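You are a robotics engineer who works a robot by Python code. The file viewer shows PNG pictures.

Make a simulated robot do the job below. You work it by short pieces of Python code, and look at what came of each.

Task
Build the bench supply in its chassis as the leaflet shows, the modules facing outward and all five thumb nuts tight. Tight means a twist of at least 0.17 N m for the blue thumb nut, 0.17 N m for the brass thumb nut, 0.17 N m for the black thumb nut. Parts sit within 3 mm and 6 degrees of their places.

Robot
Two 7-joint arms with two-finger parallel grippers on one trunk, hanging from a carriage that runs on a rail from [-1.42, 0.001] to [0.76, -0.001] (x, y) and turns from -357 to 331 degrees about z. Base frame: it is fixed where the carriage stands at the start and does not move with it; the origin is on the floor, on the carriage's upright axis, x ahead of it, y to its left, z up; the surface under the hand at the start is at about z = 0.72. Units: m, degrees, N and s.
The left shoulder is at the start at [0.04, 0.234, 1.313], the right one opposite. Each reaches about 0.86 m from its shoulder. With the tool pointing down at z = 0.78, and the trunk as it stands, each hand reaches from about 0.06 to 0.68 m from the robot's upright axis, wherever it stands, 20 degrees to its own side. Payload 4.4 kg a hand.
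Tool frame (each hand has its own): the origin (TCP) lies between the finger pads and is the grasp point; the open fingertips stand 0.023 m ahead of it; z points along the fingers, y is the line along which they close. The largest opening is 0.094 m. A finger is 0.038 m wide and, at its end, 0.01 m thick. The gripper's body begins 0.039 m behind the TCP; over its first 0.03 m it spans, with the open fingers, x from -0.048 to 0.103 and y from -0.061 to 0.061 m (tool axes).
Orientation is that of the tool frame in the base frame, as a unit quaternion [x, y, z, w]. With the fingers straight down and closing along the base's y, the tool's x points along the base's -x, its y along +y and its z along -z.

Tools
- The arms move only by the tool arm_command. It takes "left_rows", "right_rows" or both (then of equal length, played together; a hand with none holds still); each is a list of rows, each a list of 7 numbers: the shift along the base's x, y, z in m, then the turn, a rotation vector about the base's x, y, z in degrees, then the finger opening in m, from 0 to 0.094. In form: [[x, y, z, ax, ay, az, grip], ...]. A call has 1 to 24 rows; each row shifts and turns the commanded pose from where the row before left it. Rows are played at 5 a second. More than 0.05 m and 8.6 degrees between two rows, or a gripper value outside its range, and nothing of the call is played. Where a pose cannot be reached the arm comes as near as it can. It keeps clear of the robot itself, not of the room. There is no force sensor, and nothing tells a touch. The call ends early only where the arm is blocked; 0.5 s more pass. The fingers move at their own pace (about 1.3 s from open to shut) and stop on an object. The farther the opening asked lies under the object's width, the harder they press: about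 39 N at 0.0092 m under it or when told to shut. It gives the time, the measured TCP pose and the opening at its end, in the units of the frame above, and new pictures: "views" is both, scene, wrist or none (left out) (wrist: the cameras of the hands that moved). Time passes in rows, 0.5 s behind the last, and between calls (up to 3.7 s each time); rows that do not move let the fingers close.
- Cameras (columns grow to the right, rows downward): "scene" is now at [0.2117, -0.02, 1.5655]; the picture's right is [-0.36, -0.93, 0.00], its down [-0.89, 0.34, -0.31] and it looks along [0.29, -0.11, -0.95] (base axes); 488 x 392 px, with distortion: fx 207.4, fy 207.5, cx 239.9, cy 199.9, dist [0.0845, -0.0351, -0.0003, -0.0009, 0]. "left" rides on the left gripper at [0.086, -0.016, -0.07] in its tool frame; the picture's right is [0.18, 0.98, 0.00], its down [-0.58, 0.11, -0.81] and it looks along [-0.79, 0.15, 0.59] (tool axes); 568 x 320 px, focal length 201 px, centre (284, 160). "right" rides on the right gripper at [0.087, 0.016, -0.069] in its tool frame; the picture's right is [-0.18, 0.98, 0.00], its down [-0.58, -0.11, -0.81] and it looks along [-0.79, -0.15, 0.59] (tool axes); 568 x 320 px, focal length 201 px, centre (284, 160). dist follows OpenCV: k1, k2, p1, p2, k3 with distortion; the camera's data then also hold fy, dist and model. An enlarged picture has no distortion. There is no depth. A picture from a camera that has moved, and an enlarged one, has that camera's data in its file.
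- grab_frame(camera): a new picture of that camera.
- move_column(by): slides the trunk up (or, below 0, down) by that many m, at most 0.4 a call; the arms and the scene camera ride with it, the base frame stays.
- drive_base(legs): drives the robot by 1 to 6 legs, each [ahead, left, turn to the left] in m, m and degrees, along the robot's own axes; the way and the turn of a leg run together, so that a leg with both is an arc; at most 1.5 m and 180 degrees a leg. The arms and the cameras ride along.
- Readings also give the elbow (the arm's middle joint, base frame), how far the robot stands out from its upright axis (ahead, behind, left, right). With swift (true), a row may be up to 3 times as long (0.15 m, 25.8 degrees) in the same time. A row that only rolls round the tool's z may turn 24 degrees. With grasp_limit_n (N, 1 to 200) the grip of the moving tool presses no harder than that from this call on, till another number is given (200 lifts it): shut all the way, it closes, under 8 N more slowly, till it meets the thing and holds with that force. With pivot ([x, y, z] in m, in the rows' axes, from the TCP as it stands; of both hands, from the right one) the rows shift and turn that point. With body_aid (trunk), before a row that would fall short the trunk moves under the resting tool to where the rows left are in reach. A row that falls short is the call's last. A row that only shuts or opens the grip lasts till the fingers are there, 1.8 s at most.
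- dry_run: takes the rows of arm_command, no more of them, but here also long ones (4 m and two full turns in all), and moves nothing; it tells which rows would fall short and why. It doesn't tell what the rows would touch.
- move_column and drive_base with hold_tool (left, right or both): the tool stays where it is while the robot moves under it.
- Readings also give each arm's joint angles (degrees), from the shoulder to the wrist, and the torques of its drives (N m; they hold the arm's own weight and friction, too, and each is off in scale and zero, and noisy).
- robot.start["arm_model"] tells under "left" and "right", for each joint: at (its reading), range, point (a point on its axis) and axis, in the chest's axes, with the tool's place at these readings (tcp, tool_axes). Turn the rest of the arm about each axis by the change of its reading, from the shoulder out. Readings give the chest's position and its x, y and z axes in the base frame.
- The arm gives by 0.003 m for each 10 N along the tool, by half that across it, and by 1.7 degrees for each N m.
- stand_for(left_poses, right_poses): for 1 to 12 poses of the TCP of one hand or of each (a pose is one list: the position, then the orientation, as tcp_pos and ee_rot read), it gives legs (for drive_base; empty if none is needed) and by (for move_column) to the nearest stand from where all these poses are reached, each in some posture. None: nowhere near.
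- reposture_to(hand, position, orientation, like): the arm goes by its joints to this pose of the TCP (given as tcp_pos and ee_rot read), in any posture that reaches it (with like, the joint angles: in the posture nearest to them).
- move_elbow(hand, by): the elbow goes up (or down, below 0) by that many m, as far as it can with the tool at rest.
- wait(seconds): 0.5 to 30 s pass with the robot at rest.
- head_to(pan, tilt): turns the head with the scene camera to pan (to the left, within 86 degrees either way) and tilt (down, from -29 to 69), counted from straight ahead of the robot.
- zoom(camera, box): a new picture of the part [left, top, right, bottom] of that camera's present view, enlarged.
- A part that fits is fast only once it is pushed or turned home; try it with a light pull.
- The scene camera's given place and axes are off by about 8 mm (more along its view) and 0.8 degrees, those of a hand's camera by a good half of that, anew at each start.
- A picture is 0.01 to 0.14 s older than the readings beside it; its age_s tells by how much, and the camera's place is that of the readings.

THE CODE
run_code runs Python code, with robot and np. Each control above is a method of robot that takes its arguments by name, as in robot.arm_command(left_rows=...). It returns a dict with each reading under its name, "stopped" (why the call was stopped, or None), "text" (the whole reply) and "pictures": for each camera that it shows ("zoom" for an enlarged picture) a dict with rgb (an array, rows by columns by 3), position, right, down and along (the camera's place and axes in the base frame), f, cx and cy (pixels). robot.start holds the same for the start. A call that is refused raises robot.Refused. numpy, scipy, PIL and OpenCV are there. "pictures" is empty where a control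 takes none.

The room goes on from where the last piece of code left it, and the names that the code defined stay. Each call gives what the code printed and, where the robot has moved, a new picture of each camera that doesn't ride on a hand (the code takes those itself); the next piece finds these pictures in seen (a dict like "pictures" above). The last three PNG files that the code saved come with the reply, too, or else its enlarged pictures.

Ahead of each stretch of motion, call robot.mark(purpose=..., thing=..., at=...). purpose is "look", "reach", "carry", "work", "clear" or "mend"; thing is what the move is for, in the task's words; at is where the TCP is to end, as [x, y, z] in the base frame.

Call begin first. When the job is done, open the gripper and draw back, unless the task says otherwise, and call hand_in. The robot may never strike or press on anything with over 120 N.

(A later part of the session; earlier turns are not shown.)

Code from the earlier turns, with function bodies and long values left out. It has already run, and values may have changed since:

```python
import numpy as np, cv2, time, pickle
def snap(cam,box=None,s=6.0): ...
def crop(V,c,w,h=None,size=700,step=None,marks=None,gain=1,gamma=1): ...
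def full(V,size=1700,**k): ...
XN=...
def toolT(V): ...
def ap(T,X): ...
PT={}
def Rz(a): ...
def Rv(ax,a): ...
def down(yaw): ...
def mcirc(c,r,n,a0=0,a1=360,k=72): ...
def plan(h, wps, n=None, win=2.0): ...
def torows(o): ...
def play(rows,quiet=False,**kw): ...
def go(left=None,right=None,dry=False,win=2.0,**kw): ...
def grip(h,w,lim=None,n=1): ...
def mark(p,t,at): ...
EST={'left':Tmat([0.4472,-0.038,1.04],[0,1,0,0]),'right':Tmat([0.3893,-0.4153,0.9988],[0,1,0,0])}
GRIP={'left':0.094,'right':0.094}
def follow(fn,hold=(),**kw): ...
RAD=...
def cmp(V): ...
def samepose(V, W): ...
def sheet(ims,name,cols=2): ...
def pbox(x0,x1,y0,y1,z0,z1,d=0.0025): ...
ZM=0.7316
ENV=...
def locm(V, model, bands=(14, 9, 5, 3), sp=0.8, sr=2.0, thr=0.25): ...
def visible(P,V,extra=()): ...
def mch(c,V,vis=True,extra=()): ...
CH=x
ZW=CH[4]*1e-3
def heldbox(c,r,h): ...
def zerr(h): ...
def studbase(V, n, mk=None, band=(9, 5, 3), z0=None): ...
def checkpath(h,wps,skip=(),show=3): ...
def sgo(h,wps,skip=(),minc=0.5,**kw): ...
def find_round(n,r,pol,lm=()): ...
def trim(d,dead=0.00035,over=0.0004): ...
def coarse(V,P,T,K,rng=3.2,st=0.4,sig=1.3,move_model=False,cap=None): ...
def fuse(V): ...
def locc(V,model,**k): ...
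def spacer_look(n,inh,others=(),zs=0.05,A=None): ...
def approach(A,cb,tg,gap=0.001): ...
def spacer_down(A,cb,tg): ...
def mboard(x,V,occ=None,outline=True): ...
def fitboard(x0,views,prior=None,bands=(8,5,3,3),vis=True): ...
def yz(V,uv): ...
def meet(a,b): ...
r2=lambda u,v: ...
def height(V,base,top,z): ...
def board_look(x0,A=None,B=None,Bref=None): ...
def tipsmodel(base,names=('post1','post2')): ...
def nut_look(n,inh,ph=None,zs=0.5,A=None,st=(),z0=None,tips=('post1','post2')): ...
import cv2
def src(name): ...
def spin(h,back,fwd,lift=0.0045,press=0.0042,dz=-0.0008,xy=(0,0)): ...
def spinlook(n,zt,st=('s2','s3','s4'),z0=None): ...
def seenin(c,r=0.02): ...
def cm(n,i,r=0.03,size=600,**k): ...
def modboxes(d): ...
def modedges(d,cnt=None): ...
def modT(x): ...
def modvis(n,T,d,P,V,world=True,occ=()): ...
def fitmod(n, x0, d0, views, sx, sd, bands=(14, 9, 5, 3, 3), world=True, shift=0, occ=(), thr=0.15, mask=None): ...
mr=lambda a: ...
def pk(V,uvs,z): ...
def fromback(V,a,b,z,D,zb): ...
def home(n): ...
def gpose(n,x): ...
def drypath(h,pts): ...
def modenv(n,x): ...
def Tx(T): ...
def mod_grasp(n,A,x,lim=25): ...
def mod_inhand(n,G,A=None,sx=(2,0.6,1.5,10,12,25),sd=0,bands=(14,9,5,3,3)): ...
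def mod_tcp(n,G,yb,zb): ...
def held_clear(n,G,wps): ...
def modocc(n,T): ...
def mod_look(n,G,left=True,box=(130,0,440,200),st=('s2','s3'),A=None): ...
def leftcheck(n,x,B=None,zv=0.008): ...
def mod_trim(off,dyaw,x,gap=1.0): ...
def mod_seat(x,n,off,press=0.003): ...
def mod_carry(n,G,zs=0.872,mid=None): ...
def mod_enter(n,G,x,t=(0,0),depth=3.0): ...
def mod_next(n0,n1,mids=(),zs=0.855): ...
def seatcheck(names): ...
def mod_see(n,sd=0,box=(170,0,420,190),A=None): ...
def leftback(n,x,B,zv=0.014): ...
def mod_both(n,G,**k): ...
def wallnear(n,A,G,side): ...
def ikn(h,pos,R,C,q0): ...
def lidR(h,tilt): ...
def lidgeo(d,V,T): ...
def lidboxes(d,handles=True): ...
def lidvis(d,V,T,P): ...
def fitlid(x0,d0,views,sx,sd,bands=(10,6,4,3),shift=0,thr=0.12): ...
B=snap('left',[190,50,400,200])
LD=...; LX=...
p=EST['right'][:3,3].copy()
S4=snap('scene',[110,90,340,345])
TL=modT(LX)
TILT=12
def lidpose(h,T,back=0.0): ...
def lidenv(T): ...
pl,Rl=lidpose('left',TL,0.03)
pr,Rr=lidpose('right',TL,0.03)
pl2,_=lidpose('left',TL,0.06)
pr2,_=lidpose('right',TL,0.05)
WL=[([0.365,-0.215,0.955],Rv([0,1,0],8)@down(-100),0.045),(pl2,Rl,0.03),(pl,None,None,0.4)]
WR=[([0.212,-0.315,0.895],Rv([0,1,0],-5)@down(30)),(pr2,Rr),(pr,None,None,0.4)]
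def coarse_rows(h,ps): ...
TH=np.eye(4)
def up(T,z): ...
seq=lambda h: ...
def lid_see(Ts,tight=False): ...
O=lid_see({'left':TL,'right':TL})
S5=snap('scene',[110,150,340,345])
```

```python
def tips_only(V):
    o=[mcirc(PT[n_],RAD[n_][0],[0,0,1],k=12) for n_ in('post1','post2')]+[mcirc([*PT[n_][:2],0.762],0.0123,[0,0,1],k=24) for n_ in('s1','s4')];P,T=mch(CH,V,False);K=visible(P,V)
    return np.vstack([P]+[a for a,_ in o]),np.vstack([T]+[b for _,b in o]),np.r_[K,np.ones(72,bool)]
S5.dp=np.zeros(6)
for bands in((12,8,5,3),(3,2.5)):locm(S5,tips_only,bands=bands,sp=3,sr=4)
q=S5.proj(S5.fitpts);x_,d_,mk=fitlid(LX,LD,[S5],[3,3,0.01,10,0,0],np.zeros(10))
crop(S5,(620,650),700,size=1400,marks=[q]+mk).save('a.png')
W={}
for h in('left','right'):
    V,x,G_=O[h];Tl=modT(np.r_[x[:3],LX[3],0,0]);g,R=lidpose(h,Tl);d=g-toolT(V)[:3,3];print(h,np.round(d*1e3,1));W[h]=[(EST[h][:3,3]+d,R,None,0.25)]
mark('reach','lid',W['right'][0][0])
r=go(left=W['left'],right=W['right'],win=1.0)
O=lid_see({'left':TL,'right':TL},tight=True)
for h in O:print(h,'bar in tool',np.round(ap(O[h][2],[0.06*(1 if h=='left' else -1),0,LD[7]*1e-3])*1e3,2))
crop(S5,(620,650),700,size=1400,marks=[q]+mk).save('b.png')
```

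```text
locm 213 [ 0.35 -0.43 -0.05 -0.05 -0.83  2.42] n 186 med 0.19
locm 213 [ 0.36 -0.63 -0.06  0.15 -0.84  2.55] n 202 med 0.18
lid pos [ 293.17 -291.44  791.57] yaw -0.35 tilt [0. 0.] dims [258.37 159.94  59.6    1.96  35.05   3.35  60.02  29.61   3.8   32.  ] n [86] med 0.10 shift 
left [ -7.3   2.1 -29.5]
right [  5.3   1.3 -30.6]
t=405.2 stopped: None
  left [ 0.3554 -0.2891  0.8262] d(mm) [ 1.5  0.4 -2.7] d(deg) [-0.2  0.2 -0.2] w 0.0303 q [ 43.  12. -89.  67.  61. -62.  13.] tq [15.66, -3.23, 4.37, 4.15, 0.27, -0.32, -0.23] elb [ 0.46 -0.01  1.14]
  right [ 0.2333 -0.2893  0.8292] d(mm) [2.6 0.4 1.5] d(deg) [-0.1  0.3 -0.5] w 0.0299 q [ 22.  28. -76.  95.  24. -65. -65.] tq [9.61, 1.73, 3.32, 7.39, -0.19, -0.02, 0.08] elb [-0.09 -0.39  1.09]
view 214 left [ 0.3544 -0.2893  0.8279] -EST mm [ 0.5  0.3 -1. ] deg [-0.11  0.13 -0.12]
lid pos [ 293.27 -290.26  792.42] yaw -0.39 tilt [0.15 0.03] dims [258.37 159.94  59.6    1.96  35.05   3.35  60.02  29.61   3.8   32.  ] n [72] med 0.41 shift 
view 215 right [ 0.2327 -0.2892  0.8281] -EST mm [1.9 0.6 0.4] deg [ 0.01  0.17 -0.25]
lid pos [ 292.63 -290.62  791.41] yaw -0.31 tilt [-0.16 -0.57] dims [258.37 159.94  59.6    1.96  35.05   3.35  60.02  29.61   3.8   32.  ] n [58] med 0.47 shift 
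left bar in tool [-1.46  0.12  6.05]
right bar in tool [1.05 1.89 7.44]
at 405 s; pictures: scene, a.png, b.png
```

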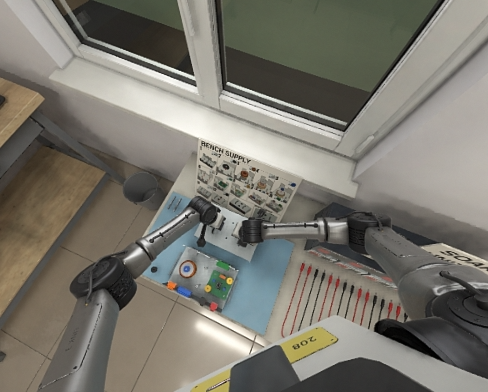

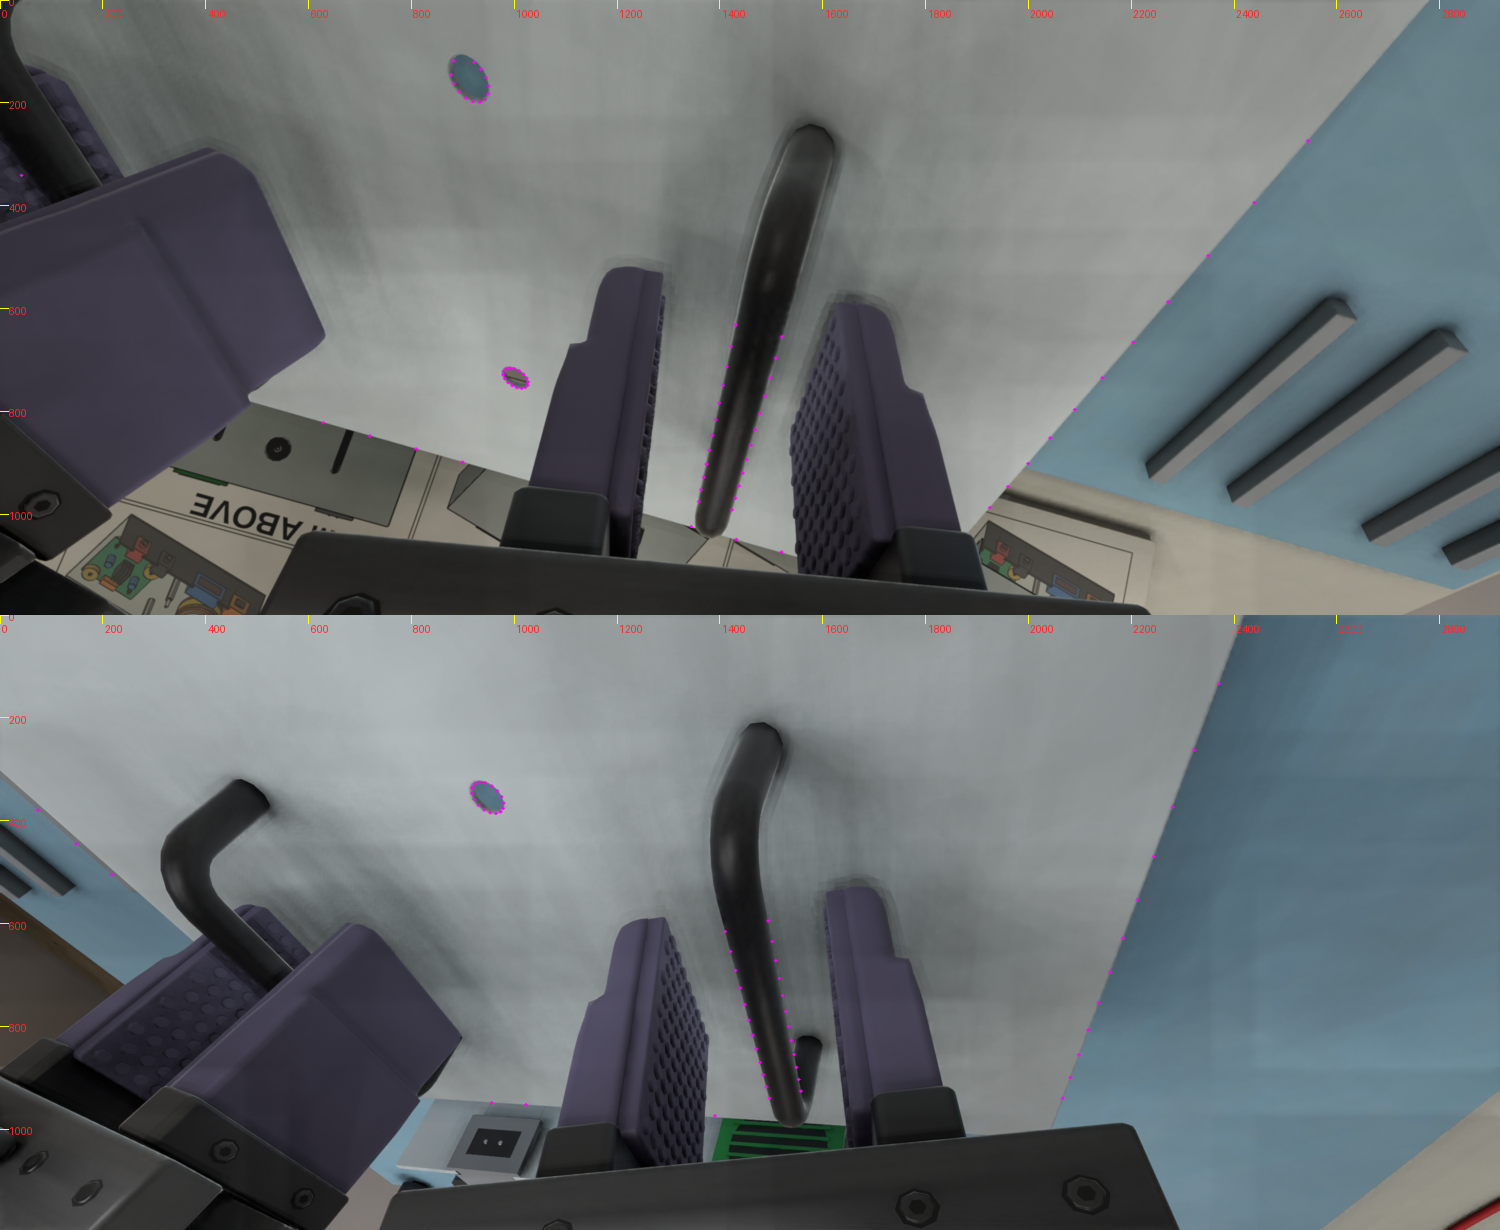

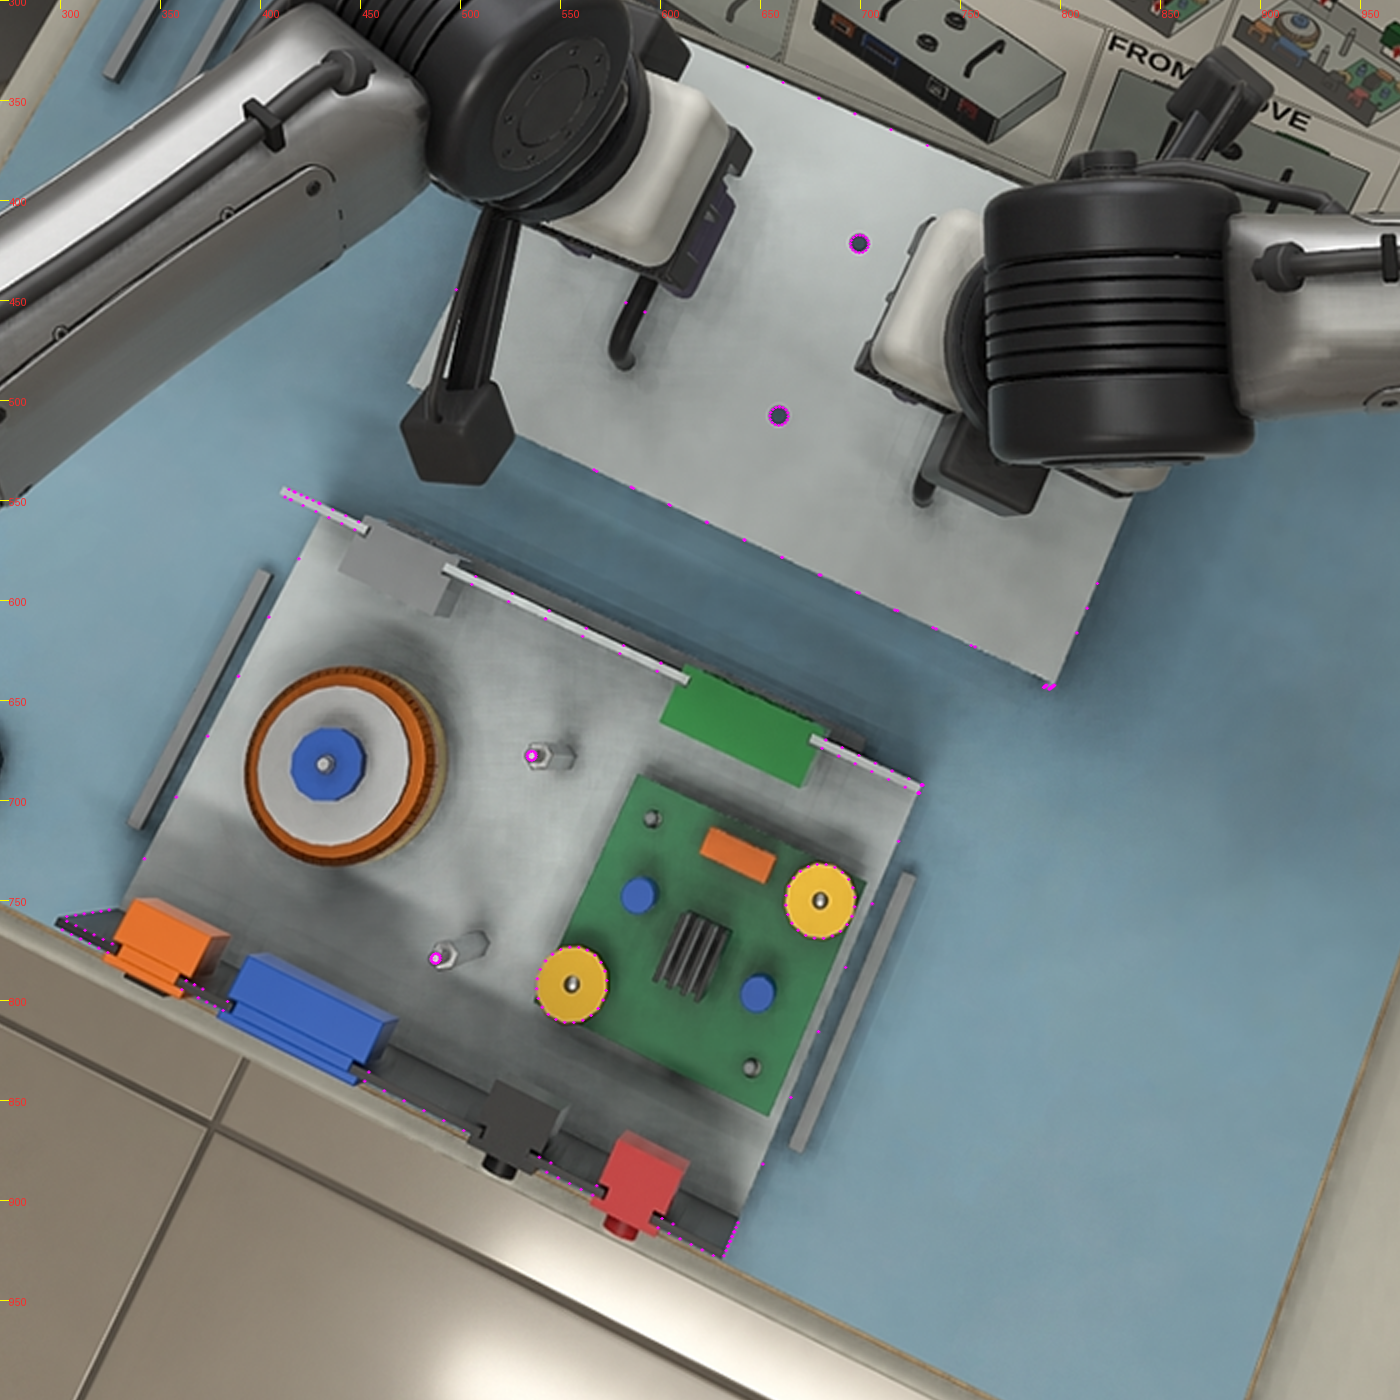

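```python
d=EST['right'][:3,1]*0.0015
r=play({'left':[[0,0,0,0,0,0,0.03],[0,0,0,0,0,0,0.0]],'right':[[*map(float,d),0,0,0,0.03],[0,0,0,0,0,0,0.0]]},grasp_limit_n=30)
O=lid_see({'left':TL,'right':TL},tight=True)
for h in O:print(h,'bar in tool',np.round(ap(O[h][2],[0.06*(1 if h=='left' else -1),0,LD[7]*1e-3])*1e3,2))
def bgshift(V,Wr,pts,r=22):
    out=[]
    for X in pts:
        a=Wr.proj(X);b=V.proj(X);f=lambda I,c,k:cv2.getRectSubPix(cv2.cvtColor(I,cv2.COLOR_RGB2GRAY).astype(np.float32),(k,k),(float(c[0]),float(c[1])))
        m=cv2.matchTemplate(f(V.im,b,2*r+17),f(Wr.im,a,2*r+1),cv2.TM_CCOEFF_NORMED);j,i=np.unravel_index(m.argmax(),m.shape)
        if 0<i<16 and 0<j<16:
            s=lambda a,b,c:0.5*(a-c)/(a-2*b+c);out.append((round(i-8+s(*m[j,i-1:i+2]),2),round(j-8+s(*m[j-1:j+2,i]),2),round(float(m.max()),2)))
        else:out.append((np.nan,np.nan,0))
    return np.array(out)
BG=np.array([[0.011,0.012,ZM],[0.011,-0.3655,ZM],[0.5197,-0.0257,0.7447],[0.4525,-0.031,0.738],[0.1855,-0.031,0.738],[0.1855,-0.131,0.738],[0.598,-0.345,0.738],[0.492,-0.275,0.738]])
def scene_look(x0,sx=(4,4,0.7,15,4,4),bands=(14,9,5,3)):
    S=snap('scene',[130,170,330,345]);samepose(S,S5);o=bgshift(S,S5,BG);g=o[o[:,2]>0.93];sh=np.median(g[:,:2],0);print('background shift px',np.round(sh,2),'of',len(g),'spread',np.round(np.ptp(g[:,:2],axis=0),2));S.c=S.c+sh
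    x,d,mk=fitlid(x0,LD,[S],sx,np.zeros(10),bands=bands);q=mk[0];crop(S,S.proj(x[:3]*1e-3),520,size=1100,marks=mk).save('b.png');return S,x
S6,x=scene_look(LX,sx=(3,3,0.01,10,0,0))
```

```text
t=406.8 stopped: None
  left [ 0.3554 -0.2893  0.8264] d(mm) [ 1.5  0.2 -2.5] d(deg) [-0.1  0.3  0. ] w 0.0075 q [ 43.  12. -89.  67.  61. -62.  13.] tq [14.29, -3.22, 4.3, 5.1, 0.21, -0.33, -0.28] elb [ 0.46 -0.01  1.14]
  right [ 0.2323 -0.2874  0.829 ] d(mm) [3.  2.3 1.6] d(deg) [-0.   0.2 -0.3] w 0.0073 q [ 22.  28. -76.  96.  24. -65. -65.] tq [9.67, 1.58, 3.46, 7.33, -0.14, -0.06, 0.14] elb [-0.09 -0.4   1.1 ]
view 216 left [ 0.3546 -0.2894  0.8279] -EST mm [ 0.7  0.1 -1. ] deg [-0.08  0.05  0.  ]
lid pos [ 293.05 -289.65  792.21] yaw -0.47 tilt [0.12 0.05] dims [258.37 159.94  59.6    1.96  35.05   3.35  60.02  29.61   3.8   32.  ] n [51] med 0.41 shift 
view 217 right [ 0.2312 -0.2891  0.8283] -EST mm [1.9 0.6 0.8] deg [ 0.03  0.11 -0.22]
lid pos [ 293.31 -290.46  791.31] yaw -0.27 tilt [ 0.17 -0.11] dims [258.37 159.94  59.6    1.96  35.05   3.35  60.02  29.61   3.8   32.  ] n [55] med 0.40 shift 
left bar in tool [-0.79 -0.24  6.32]
right bar in tool [ 1.14 -0.49  7.72]
background shift px [0.07 0.08] of 7 spread [0.47 0.71]
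lid pos [ 293.05 -291.48  791.57] yaw -0.36 tilt [0. 0.] dims [258.37 159.94  59.6    1.96  35.05   3.35  60.02  29.61   3.8   32.  ] n [87] med 0.14 shift
at 407 s; pictures: scene, a.png, b.png
```

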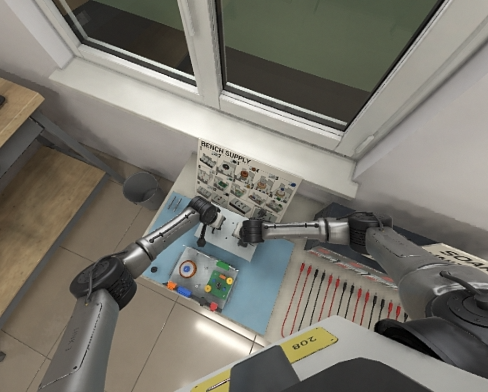

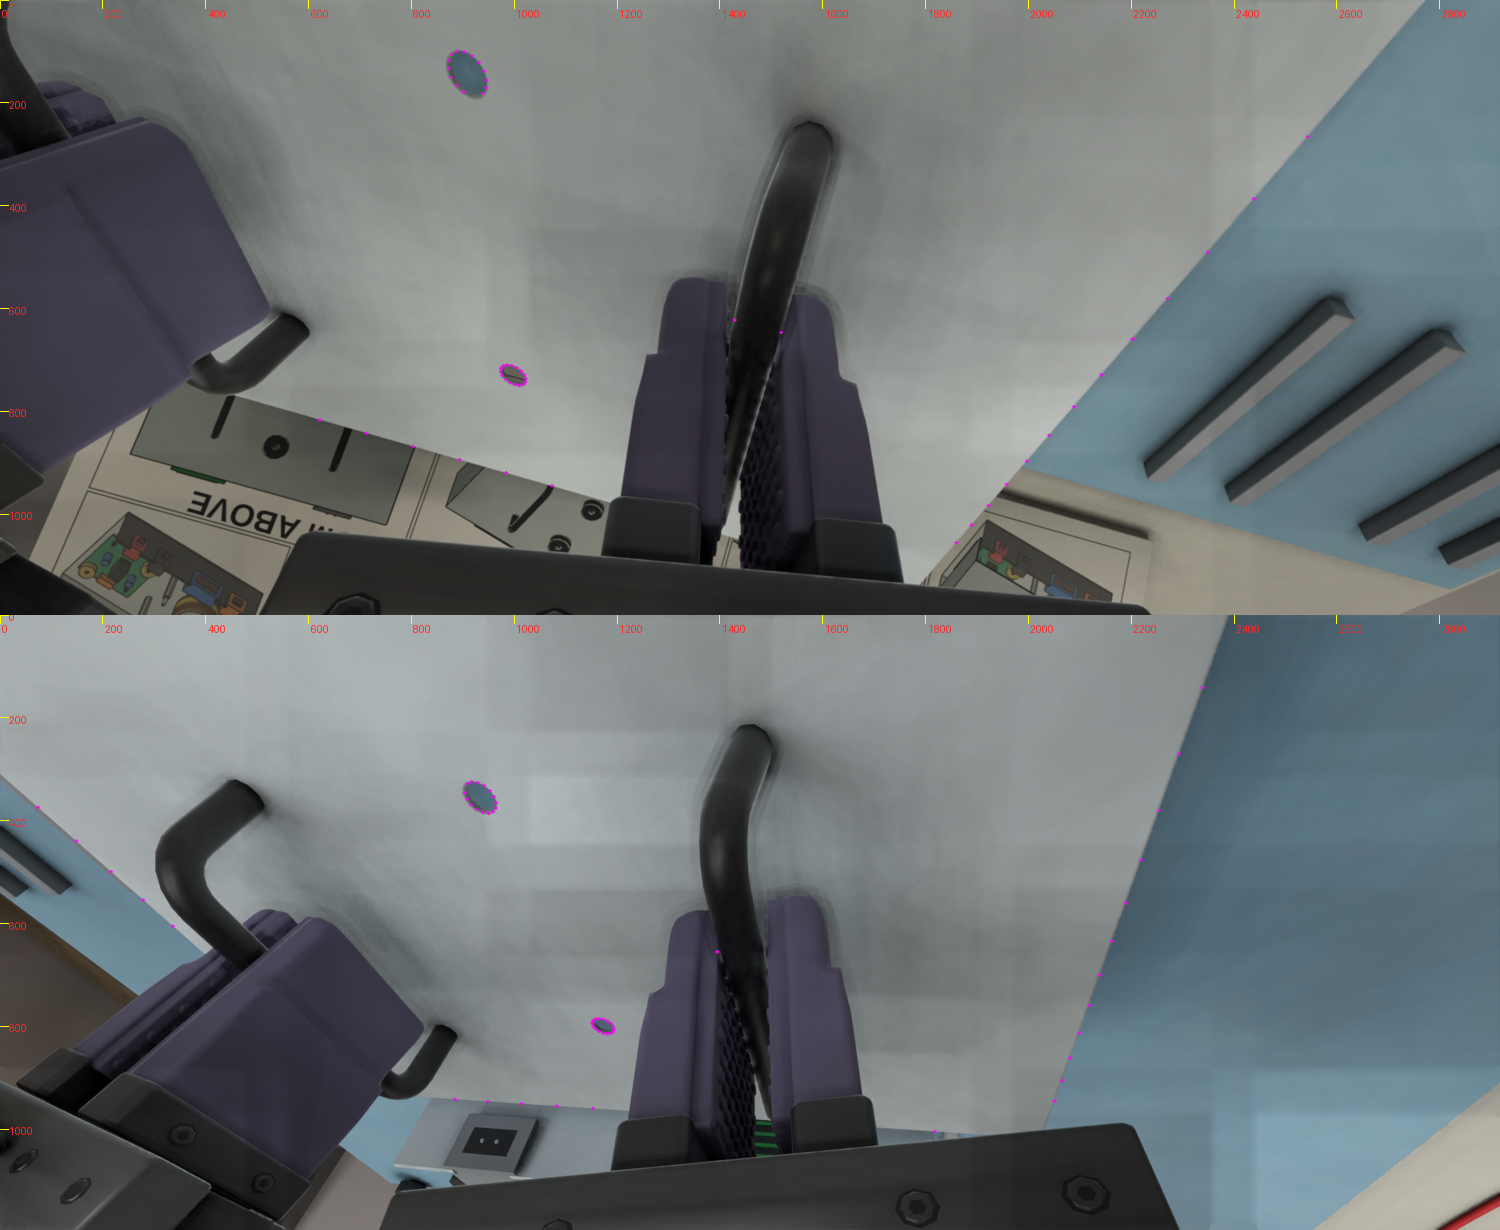

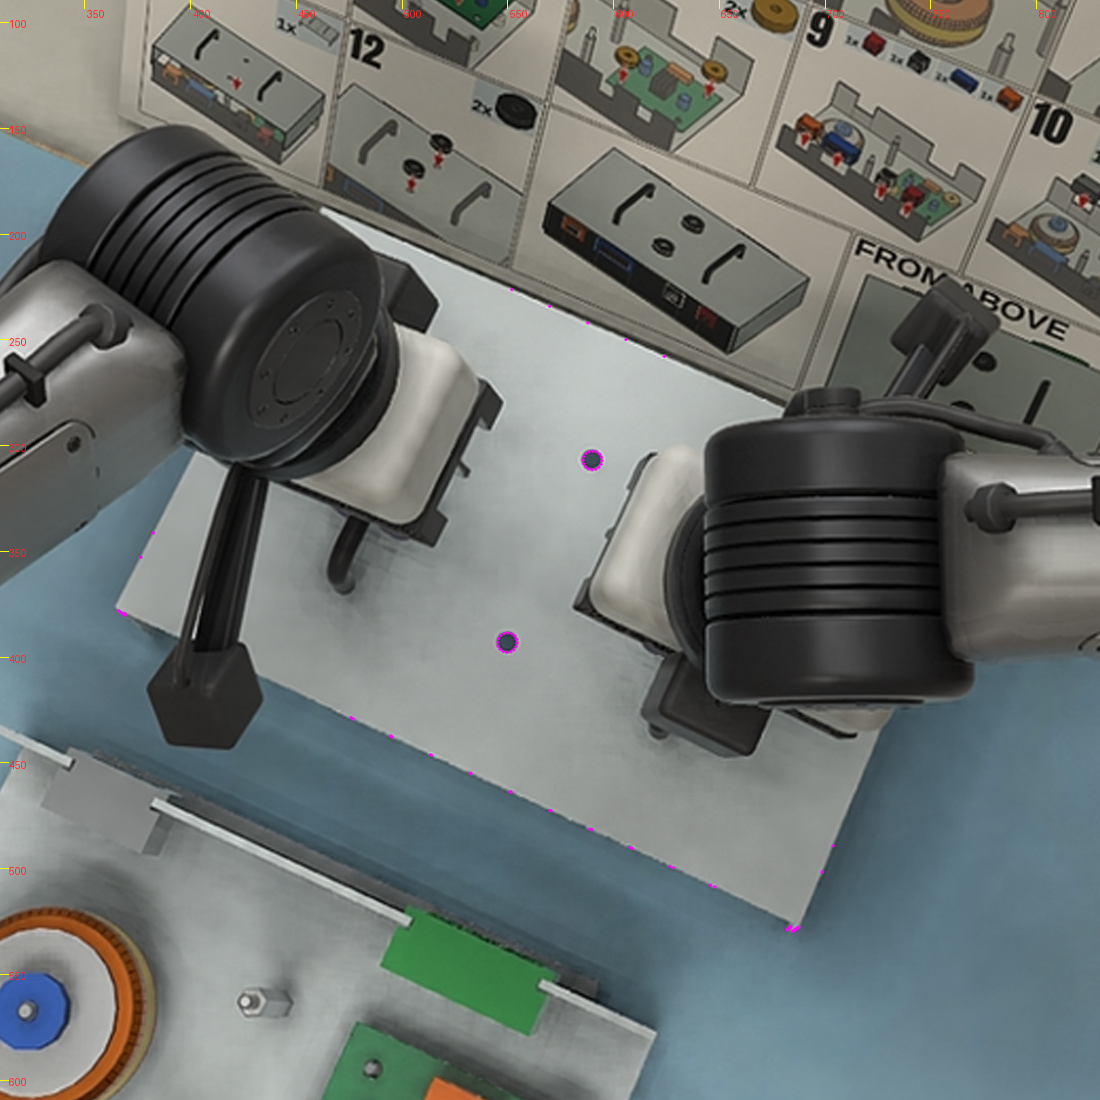

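```python
src42=r'''
def lidgo(wps,win=2.0,dry=False):
    # wps in terms of the lid's pose; EST['lid'] is the commanded lid pose
    GRIP['lid']=0.;o=plan('lid',wps,win=win);Ti=np.linalg.inv(EST['lid']);rows={}
    for h in('left','right'):
        G=Ti@EST[h];rows[h]=torows([(R@G[:3,3]+p,R@G[:3,:3],0.) for p,R,_ in o])
    if dry:return print(len(o)-1,robot.dry_run(left_rows=rows['left'],right_rows=rows['right'])['text'])
    r=play(rows);EST['lid'][:3,3]=o[-1][0];EST['lid'][:3,:3]=o[-1][1];return r
def lid_state():
    O=lid_see({h:(lambda V,h=h:toolT(V)@GL[h]) for h in('left','right')},tight=True)
    for h in O:GL[h]=O[h][2];print(h,'bar in tool',np.round(ap(O[h][2],[0.06*(1 if h=='left' else -1),0,LD[7]*1e-3])*1e3,2))
    zl=ap(modT(O['left'][1]),[0.06,0,0])[2]*1e3-0.7;zr=ap(modT(O['right'][1]),[-0.06,0,0])[2]*1e3+0.2;x0=(O['left'][1]+O['right'][1])/2;x0[2]=(zl+zr)/2;print('heights at the handles',round(zl,1),round(zr,1))
    S,x=scene_look(x0);T=modT(x)
    for s,n in((1,'post1'),(-1,'post2')):print(' ',n,'need',np.round((PT[n]-ap(T,[0,s*0.03505,0]))[:2]*1e3,2))
    sk=[ap(T,[s*0.1272,q*0.08,-0.0596])*1e3 for s in(1,-1) for q in(1,-1)];print('  skirt gaps',np.round([sk[0][0]-CH[1],sk[1][0]-CH[1],CH[0]-sk[2][0],CH[0]-sk[3][0]],2),'bottom z',np.round([k[2] for k in sk],1))
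    return S,x
'''
exec(src42)
GL={h:O[h][2] for h in O};EST['lid']=modT(x);p=EST['lid'][:3,3].copy();print(np.degrees(np.arctan2(PT['post2'][0]-PT['post1'][0],PT['post1'][1]-PT['post2'][1])))
c=(PT['post1']+PT['post2'])/2;Rf=Rz(0.0)
wps=[(p+[0,0,0.012],None,None,0.25),(p+[0.005,0.004,0.068],None,None,0.5),([c[0]-0.008,p[1]+0.035,0.876],Rf,None,0.6),([c[0],c[1]-0.012,0.876],None,None,0.6),([c[0],c[1],0.872],None,None,0.3),([c[0],c[1],0.8635],None,None,0.2)]
lidgo(wps,dry=True)
mark('carry','lid',EST['right'][:3,3]+[c[0]-p[0],c[1]-p[1],0.008])
r=lidgo(wps)
S,x=lid_state()
```

```text
-0.05938504145917536
15 every row is in reach
t=410.2 stopped: None
  left [ 0.3803 -0.0794  0.8997] d(mm) [ 0.3 -0.8 -1.1] d(deg) [-0.2  0.3  0.3] w 0.0074 q [ 39.  46. -93. 112.  52. -64.  27.] tq [9.94, 5.14, 4.37, 5.54, 0.06, -0.32, -0.42] elb [0.55 0.19 1.19]
  right [ 0.2555 -0.0803  0.8998] d(mm) [ 0.1 -0.8  0.5] d(deg) [ 0.1 -0.1 -0.3] w 0.0073 q [ 16.   9. -85. 104.   9. -87. -48.] tq [5.9, -5.83, 1.51, 8.95, -0.17, -0.04, -0.07] elb [-0.02 -0.29  1.05]
view 219 left [ 0.3804 -0.0788  0.9005] -EST mm [ 0.3 -0.3 -0.3] deg [-0.13  0.04  0.1 ]
lid pos [319.09 -79.47 864.39] yaw -0.05 tilt [ 0.18 -0.33] dims [258.37 159.94  59.6    1.96  35.05   3.35  60.02  29.61   3.8   32.  ] n [49] med 0.31 shift 
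view 220 right [ 0.2559 -0.0802  0.8994] -EST mm [ 0.5 -0.6  0. ] deg [ 0.04 -0.   -0.15]
lid pos [318.18 -80.81 862.58] yaw 0.25 tilt [ 0.18 -0.54] dims [258.37 159.94  59.6    1.96  35.05   3.35  60.02  29.61   3.8   32.  ] n [53] med 0.27 shift 
left bar in tool [-0.77 -0.13  6.36]
right bar in tool [ 1.02 -0.39  8.01]
heights at the handles 864.0 862.2
background shift px [ 0.07 -0.19] of 3 spread [0.45 1.13]
lid pos [318.26 -80.97 863.85] yaw 0.21 tilt [ 0.04 -0.45] dims [258.37 159.94  59.6    1.96  35.05   3.35  60.02  29.61   3.8   32.  ] n [115] med 0.17 shift 
  post1 need [1.09 0.02]
  post2 need [0.76 0.16]
  skirt gaps [1.27 1.87 2.64 2.04] bottom z [805.3 805.2 803.3 803.2]
at 410 s; pictures: scene, a.png, b.png
```

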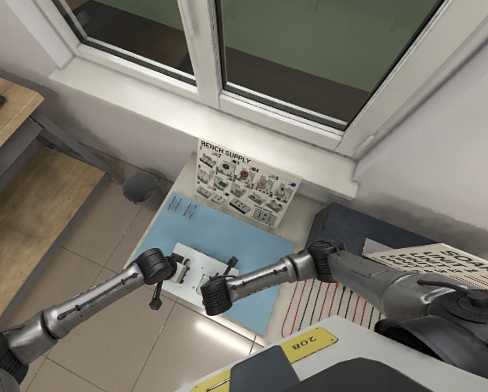

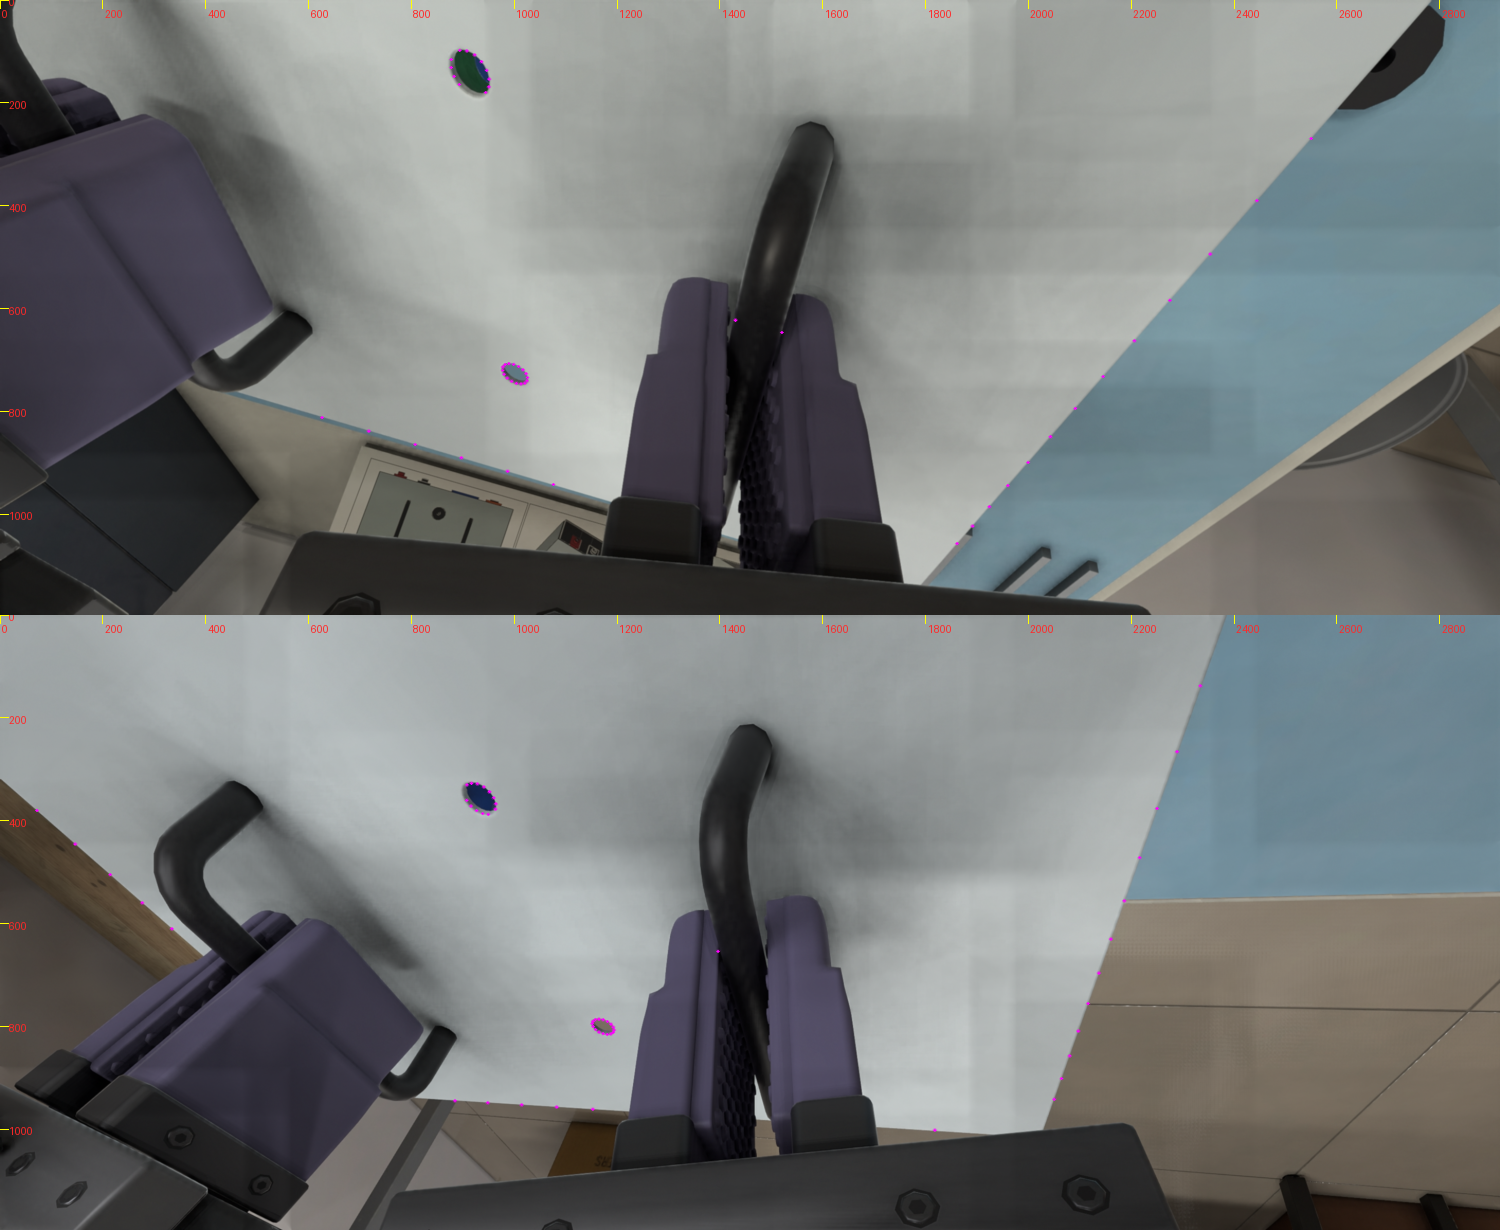

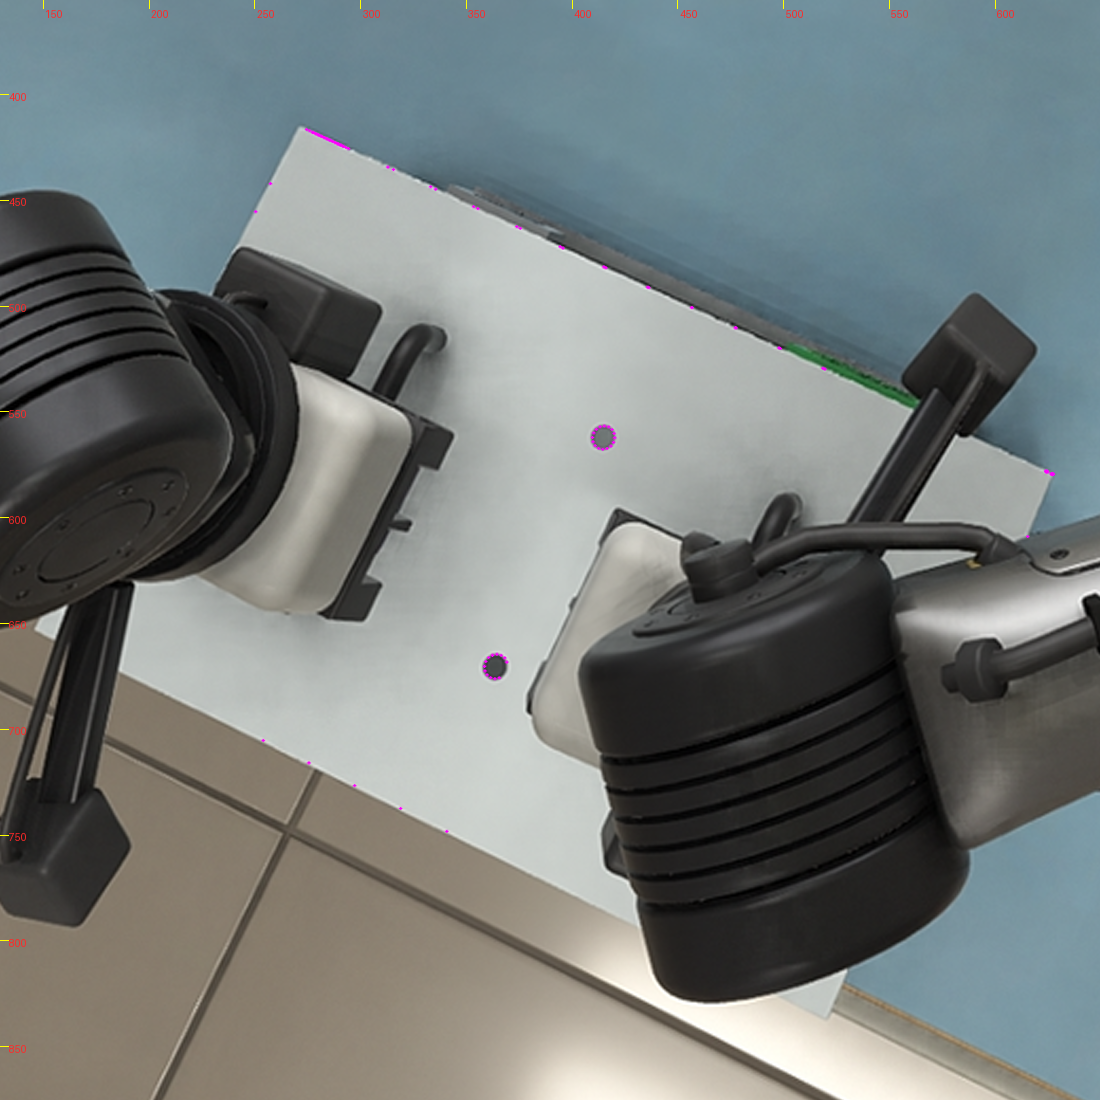

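```python
E=EST['lid'];p=E[:3,3].copy();Rn=Rv([0,1,0],0.35)@Rz(-0.22)@E[:3,:3]
r=lidgo([(p+[0.0007,0,-0.002],Rn,None,0.08),(p+[0.0007,0,-0.010],None,None,0.1)],win=1.0)
print(zerr('left'),zerr('right'))
if zerr('left')<0.8 and zerr('right')<2.2:
    r=lidgo([(np.r_[p[:2]+[0.0007,0],0.819],None,None,0.2)],win=1.0)
S,x=lid_state()
```

```text
t=411.2 stopped: None
  left [ 0.3821 -0.0787  0.8895] d(mm) [ 1.1  0.1 -1. ] d(deg) [-0.3 -0.1 -0. ] w 0.0074 q [ 39.  46. -93. 110.  52. -62.  26.] tq [10.85, 4.46, 5.33, 5.33, 0.01, -0.33, -0.42] elb [0.55 0.18 1.19]
  right [ 0.2585 -0.0784  0.8897] d(mm) [ 2.2  0.9 -0. ] d(deg) [-0.   0.2 -0.3] w 0.0073 q [ 16.   9. -85. 102.   9. -86. -48.] tq [4.68, -6.47, 1.13, 8.96, -0.11, -0.36, -0.01] elb [-0.03 -0.29  1.05]
-0.9535728933119936 -0.03491893990670292
t=412.6 stopped: None
  left [ 0.3816 -0.0793  0.8552] d(mm) [ 0.6 -0.5 -0.8] d(deg) [-0.3  0.1 -0. ] w 0.0074 q [ 37.  43. -93. 104.  51. -59.  23.] tq [11.46, 4.58, 4.74, 5.02, 0.07, -0.32, -0.41] elb [0.54 0.18 1.18]
  right [ 0.2571 -0.0789  0.8559] d(mm) [0.8 0.4 0.7] d(deg) [-0.   0.  -0.3] w 0.0073 q [ 15.   8. -86.  96.   8. -80. -48.] tq [4.1, -6.39, 0.84, 9.38, 0.07, -0.25, -0.09] elb [-0.03 -0.28  1.05]
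view 222 left [ 0.3809 -0.0791  0.8557] -EST mm [-0.  -0.4 -0.2] deg [-0.14  0.03  0.04]
lid pos [319.11 -79.62 820.42] yaw -0.34 tilt [0.06 0.47] dims [258.37 159.94  59.6    1.96  35.05   3.35  60.02  29.61   3.8   32.  ] n [52] med 0.34 shift 
view 223 right [ 0.2577 -0.0796  0.8556] -EST mm [ 1.4 -0.3  0.3] deg [-0.02  0.04 -0.21]
lid pos [319.58 -80.66 818.06] yaw -0.12 tilt [0.1  0.17] dims [258.37 159.94  59.6    1.96  35.05   3.35  60.02  29.61   3.8   32.  ] n [53] med 0.22 shift 
left bar in tool [-0.85 -0.21  6.41]
right bar in tool [ 0.96 -0.39  7.97]
heights at the handles 819.2 818.4
background shift px [0.05 0.  ] of 3 spread [1.05 0.27]
lid pos [319.25 -80.45 819.28] yaw -0.17 tilt [0.11 0.23] dims [258.37 159.94  59.6    1.96  35.05   3.35  60.02  29.61   3.8   32.  ] n [101] med 0.23 shift 
  post1 need [-0.13 -0.5 ]
  post2 need [ 0.   -0.37]
  skirt gaps [2.09 1.62 1.83 2.3 ] bottom z [759.3 759.  760.4 760.1]
at 413 s; pictures: scene, a.png, b.png
```

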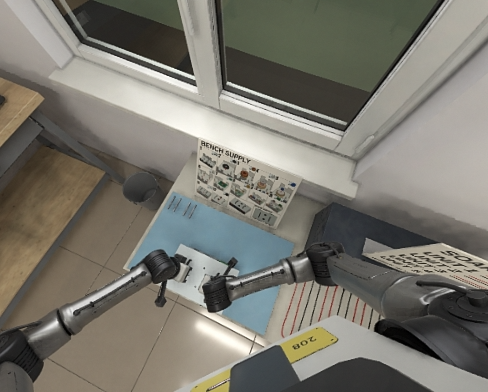

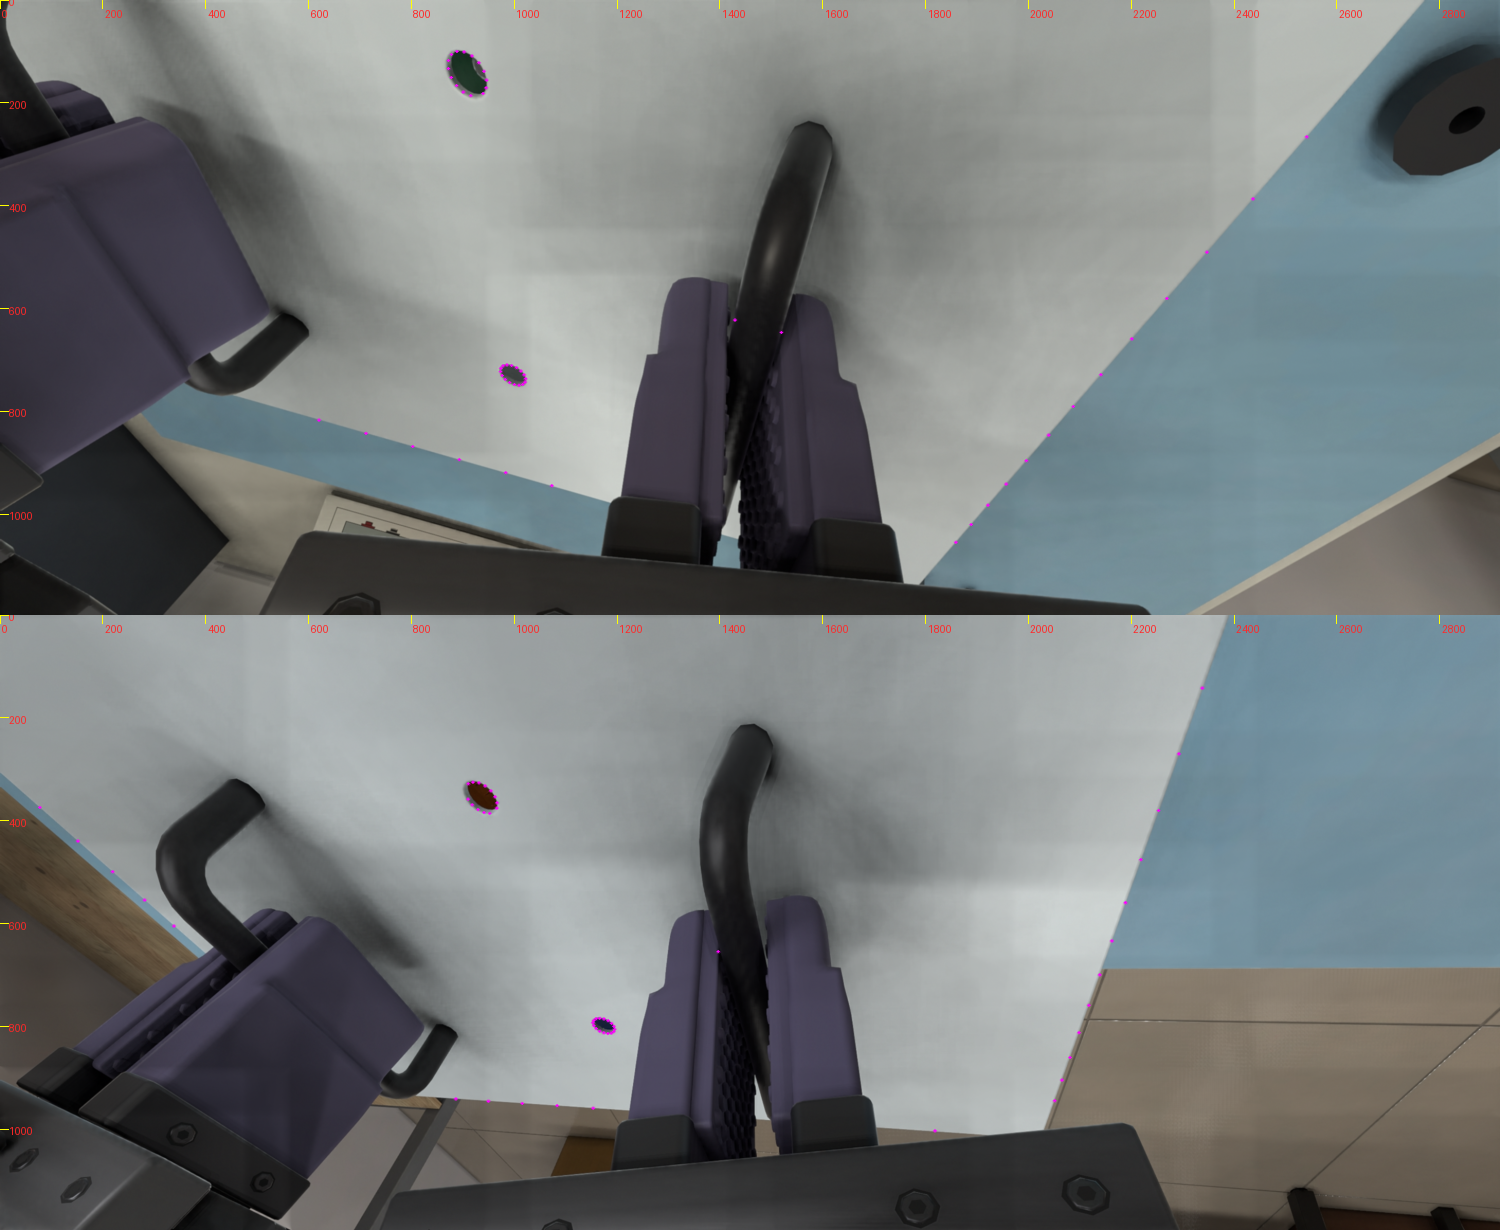

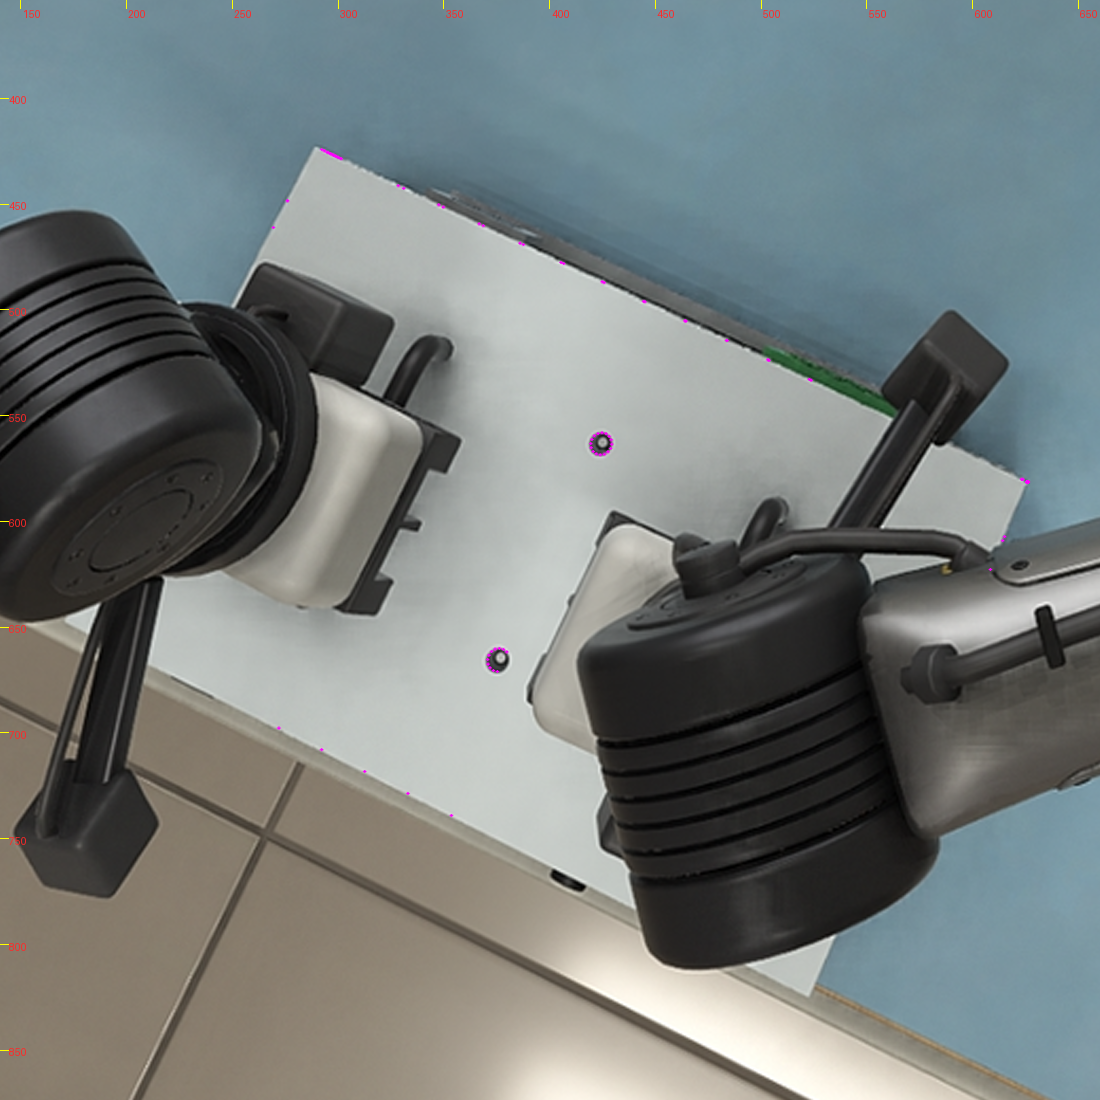

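```python
import linecache
import re
def fsrc(f):
    c=f.__code__
    fn=c.co_filename
    if fn in linecache.cache:
        L=linecache.cache[fn][2]
        i=c.co_firstlineno-1
        out=[L[i]]
        for l in L[i+1:]:
            if l.strip()=='' or l[0] in ' \t': out.append(l)
            else: break
        print('#',fn,c.co_firstlineno);print(''.join(out).rstrip())
    else: print(f.__name__,fn,'not in cache')
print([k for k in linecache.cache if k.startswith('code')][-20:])
for f in [lidgo, lid_state, zerr, go, play, grip]:
    fsrc(f)
```

```text
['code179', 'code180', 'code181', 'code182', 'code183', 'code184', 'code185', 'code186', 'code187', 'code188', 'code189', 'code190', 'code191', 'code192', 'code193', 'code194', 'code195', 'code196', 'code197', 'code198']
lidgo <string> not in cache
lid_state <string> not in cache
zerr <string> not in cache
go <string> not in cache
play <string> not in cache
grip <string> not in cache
at 413 s; pictures: none, as the robot has not moved
```

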